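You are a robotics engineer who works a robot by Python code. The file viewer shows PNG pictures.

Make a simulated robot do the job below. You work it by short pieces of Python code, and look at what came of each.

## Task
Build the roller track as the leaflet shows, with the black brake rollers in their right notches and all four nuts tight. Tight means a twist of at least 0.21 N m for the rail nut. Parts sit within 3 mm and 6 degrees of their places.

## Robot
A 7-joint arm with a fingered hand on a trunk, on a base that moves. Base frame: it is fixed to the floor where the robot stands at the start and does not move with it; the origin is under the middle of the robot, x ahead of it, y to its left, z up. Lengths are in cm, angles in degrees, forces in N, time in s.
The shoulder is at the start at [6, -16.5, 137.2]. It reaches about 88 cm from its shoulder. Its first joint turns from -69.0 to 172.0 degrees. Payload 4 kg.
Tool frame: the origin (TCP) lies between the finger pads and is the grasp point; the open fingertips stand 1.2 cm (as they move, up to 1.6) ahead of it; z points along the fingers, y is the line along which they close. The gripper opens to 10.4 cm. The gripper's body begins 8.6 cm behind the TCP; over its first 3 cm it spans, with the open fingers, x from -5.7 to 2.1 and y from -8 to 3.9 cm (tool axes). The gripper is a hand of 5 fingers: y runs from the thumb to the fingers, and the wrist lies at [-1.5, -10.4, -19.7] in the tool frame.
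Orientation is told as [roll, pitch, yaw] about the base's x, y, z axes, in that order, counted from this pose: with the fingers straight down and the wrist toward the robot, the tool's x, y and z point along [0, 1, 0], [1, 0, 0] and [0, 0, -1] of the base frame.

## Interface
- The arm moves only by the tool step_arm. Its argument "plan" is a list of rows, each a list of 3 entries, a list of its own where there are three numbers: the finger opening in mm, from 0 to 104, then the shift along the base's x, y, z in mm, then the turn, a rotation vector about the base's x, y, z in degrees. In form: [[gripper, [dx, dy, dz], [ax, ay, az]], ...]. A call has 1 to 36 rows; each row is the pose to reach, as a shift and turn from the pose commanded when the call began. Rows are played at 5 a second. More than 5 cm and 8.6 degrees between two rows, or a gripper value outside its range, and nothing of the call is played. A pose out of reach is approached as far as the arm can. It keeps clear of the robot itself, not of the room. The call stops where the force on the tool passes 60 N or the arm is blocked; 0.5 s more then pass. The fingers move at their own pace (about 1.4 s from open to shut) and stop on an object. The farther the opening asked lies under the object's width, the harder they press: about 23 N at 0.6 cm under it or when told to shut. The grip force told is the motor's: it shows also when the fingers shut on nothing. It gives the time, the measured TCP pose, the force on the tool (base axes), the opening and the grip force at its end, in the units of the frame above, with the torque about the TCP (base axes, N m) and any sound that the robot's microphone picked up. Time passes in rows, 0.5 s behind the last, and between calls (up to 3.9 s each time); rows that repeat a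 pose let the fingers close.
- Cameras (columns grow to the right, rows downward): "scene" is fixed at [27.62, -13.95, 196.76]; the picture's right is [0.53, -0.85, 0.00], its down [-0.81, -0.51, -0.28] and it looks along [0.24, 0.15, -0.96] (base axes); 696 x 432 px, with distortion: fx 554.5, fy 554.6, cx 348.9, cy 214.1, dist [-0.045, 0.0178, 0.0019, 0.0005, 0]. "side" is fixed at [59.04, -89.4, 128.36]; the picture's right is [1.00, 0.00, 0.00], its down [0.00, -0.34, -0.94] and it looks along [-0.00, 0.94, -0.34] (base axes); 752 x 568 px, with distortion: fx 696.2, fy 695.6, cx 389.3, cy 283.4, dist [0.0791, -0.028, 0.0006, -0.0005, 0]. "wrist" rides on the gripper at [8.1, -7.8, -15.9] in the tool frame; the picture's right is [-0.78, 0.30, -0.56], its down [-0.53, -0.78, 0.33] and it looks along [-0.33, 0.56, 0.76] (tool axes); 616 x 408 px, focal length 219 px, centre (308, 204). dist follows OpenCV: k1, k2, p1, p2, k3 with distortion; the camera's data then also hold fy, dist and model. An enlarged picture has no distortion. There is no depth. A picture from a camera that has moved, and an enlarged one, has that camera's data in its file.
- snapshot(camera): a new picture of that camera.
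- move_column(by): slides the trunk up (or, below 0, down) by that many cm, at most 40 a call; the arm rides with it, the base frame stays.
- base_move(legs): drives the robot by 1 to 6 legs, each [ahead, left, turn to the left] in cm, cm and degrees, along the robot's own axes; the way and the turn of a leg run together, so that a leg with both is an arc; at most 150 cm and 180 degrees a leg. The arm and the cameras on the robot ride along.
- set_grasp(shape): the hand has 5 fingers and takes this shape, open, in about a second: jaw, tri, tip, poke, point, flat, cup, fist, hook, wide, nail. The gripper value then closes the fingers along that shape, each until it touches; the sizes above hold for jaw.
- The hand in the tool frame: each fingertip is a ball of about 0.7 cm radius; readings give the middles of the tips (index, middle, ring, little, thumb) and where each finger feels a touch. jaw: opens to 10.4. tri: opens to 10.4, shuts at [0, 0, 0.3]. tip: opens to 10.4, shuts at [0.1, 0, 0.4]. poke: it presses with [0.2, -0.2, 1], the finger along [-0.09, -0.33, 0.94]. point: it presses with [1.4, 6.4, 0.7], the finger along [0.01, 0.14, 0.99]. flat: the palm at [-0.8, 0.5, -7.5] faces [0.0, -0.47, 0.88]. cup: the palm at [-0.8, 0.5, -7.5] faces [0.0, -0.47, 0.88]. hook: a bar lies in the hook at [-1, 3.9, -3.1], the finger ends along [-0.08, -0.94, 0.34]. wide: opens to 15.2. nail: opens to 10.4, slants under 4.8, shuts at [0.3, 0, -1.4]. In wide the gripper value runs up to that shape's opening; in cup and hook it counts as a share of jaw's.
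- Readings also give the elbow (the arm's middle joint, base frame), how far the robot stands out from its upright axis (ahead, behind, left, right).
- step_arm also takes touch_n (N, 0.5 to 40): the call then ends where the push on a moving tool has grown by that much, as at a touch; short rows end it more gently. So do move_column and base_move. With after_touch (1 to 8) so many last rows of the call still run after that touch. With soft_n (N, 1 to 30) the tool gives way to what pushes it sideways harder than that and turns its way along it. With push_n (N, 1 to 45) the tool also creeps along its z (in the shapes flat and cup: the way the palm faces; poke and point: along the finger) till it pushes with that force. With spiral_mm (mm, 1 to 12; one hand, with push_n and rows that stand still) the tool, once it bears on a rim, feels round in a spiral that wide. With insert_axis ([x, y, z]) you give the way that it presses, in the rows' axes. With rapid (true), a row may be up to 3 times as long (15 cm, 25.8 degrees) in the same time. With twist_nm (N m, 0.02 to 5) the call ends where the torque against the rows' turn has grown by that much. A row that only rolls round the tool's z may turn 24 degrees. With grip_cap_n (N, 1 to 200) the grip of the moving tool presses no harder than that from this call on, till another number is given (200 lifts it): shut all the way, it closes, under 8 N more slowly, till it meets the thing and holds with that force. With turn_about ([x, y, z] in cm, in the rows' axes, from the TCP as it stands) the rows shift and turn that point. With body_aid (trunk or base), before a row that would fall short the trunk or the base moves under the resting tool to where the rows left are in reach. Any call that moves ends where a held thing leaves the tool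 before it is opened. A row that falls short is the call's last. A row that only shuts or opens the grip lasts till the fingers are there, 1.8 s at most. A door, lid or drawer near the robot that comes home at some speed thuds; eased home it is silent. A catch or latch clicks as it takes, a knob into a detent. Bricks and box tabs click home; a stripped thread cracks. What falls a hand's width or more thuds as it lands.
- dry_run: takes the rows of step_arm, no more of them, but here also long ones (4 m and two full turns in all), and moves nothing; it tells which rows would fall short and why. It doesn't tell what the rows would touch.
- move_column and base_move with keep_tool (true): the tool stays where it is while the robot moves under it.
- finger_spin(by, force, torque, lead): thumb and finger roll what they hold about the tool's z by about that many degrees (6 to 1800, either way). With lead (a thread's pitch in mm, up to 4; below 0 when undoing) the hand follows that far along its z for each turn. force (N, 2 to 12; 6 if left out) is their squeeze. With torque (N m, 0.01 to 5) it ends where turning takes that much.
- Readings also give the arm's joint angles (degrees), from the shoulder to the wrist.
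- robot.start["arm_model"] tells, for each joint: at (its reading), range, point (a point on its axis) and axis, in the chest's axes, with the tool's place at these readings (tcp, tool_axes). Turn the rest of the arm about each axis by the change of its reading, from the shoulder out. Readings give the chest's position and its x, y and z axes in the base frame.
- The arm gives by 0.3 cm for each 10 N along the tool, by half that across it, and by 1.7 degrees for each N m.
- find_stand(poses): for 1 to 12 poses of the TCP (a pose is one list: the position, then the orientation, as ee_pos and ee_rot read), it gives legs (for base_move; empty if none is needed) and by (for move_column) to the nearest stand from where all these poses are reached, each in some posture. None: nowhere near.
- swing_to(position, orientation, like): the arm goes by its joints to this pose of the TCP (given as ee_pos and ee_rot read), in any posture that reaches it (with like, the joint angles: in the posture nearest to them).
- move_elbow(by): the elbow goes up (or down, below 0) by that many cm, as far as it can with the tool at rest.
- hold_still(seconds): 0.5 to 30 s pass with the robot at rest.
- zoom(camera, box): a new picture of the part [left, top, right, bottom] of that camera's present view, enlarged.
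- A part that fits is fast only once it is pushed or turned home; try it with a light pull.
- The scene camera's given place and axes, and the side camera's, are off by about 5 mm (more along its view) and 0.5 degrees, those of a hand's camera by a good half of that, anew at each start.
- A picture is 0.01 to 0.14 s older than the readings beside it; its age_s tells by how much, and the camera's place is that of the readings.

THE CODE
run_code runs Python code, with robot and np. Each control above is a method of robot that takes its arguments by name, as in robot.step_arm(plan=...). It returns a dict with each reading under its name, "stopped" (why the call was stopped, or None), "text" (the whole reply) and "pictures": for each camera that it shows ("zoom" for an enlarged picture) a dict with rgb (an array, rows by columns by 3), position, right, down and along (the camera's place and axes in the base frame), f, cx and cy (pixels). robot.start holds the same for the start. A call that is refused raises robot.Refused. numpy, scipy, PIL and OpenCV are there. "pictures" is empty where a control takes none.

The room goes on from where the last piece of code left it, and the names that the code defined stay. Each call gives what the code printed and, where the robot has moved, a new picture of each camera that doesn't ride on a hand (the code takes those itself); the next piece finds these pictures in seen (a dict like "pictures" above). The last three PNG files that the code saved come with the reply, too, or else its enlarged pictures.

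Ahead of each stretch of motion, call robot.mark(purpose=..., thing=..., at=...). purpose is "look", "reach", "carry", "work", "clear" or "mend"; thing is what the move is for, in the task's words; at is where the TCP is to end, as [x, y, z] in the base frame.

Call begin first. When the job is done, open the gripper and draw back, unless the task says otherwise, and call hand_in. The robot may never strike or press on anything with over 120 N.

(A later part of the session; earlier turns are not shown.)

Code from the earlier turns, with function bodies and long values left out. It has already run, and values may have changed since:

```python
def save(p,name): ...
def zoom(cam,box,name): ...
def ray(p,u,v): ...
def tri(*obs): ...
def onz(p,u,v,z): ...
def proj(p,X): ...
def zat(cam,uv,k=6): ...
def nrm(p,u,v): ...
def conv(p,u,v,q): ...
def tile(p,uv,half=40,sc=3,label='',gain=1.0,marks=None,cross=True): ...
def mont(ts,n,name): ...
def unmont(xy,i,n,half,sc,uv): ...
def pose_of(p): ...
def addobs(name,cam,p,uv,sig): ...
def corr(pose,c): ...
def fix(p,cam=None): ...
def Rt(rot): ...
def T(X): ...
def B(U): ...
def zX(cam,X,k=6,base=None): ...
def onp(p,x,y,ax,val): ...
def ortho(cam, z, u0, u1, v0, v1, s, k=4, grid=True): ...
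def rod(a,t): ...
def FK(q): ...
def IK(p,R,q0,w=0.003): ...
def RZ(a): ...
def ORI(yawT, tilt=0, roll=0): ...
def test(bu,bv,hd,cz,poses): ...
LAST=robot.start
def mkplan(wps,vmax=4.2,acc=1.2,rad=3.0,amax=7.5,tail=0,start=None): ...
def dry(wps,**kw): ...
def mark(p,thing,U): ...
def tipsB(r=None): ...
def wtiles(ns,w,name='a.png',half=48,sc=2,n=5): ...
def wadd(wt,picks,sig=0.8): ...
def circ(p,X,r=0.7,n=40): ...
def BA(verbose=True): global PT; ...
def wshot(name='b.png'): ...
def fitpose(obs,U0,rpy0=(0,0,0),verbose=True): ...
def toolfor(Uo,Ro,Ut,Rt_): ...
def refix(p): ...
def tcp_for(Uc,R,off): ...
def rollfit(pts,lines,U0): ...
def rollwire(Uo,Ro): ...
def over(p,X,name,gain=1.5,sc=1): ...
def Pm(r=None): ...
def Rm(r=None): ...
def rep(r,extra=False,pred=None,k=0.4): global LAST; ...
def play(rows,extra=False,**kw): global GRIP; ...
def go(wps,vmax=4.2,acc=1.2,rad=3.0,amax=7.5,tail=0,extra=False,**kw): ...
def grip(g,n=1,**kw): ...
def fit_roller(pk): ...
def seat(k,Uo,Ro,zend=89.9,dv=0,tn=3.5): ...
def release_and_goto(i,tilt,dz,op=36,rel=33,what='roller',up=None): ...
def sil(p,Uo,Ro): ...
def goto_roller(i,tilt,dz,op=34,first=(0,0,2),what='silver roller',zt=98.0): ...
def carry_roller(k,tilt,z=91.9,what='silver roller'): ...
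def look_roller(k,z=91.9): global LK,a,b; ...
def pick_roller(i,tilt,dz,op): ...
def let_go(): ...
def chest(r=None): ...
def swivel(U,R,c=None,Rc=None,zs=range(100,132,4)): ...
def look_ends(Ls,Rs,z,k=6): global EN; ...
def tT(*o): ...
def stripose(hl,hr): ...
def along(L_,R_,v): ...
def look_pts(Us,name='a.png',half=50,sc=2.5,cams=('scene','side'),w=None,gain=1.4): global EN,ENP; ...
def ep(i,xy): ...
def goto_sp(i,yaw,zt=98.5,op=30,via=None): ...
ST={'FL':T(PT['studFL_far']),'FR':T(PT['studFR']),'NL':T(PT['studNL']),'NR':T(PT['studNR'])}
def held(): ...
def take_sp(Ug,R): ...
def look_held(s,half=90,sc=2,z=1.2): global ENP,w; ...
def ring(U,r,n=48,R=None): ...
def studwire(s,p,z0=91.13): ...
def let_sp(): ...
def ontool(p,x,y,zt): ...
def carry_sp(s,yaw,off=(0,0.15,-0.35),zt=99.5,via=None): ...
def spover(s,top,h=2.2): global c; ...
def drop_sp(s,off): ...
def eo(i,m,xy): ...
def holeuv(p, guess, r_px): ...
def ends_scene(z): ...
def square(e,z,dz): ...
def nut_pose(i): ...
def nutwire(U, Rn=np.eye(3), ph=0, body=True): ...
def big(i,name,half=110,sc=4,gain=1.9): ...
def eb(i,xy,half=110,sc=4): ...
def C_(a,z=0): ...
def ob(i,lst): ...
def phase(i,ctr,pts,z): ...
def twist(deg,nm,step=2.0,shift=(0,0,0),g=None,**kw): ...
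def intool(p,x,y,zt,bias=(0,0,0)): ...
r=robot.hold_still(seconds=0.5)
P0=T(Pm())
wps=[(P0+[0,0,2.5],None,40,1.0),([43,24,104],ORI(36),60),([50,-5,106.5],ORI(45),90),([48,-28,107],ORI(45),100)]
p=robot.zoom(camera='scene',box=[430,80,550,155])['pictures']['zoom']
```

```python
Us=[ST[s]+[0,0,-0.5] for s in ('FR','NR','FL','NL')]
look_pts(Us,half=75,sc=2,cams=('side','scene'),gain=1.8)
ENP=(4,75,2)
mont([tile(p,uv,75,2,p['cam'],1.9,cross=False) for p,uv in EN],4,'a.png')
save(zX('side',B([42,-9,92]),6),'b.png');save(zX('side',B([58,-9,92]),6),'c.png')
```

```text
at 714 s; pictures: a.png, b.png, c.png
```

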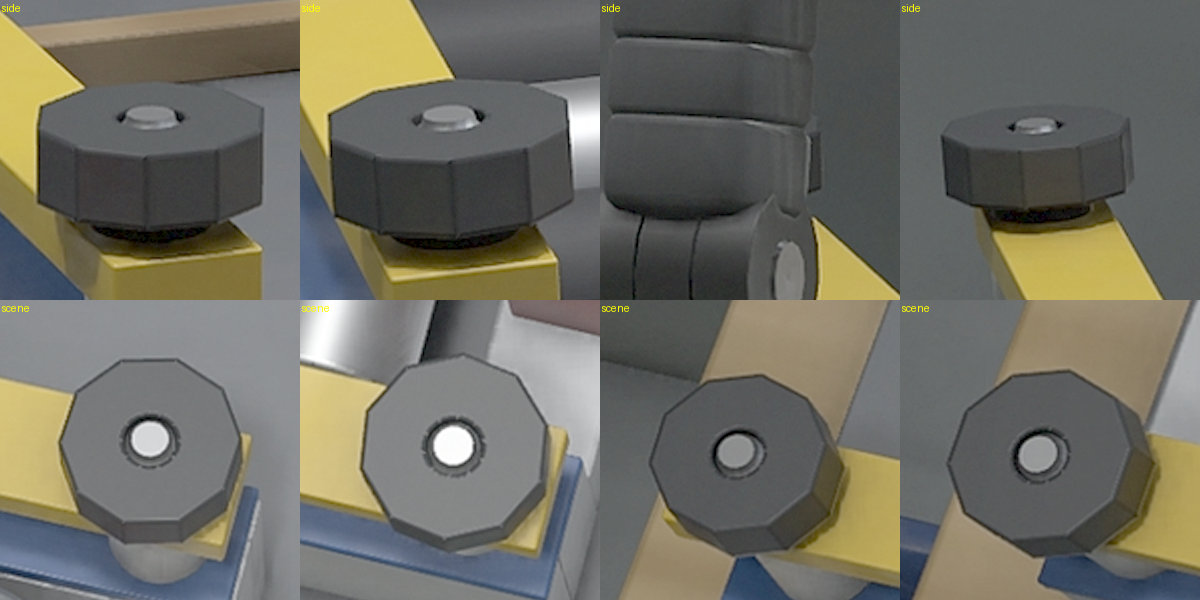

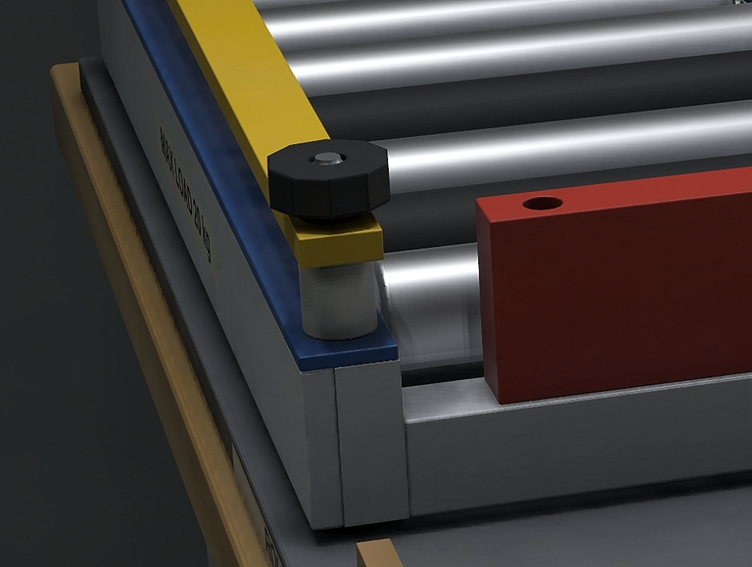

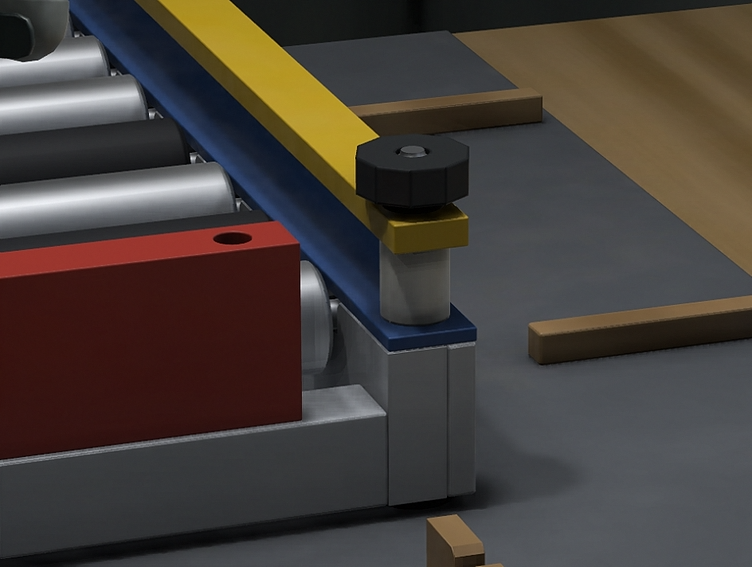

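Request:
hand_in()

```text
Handed in.
```

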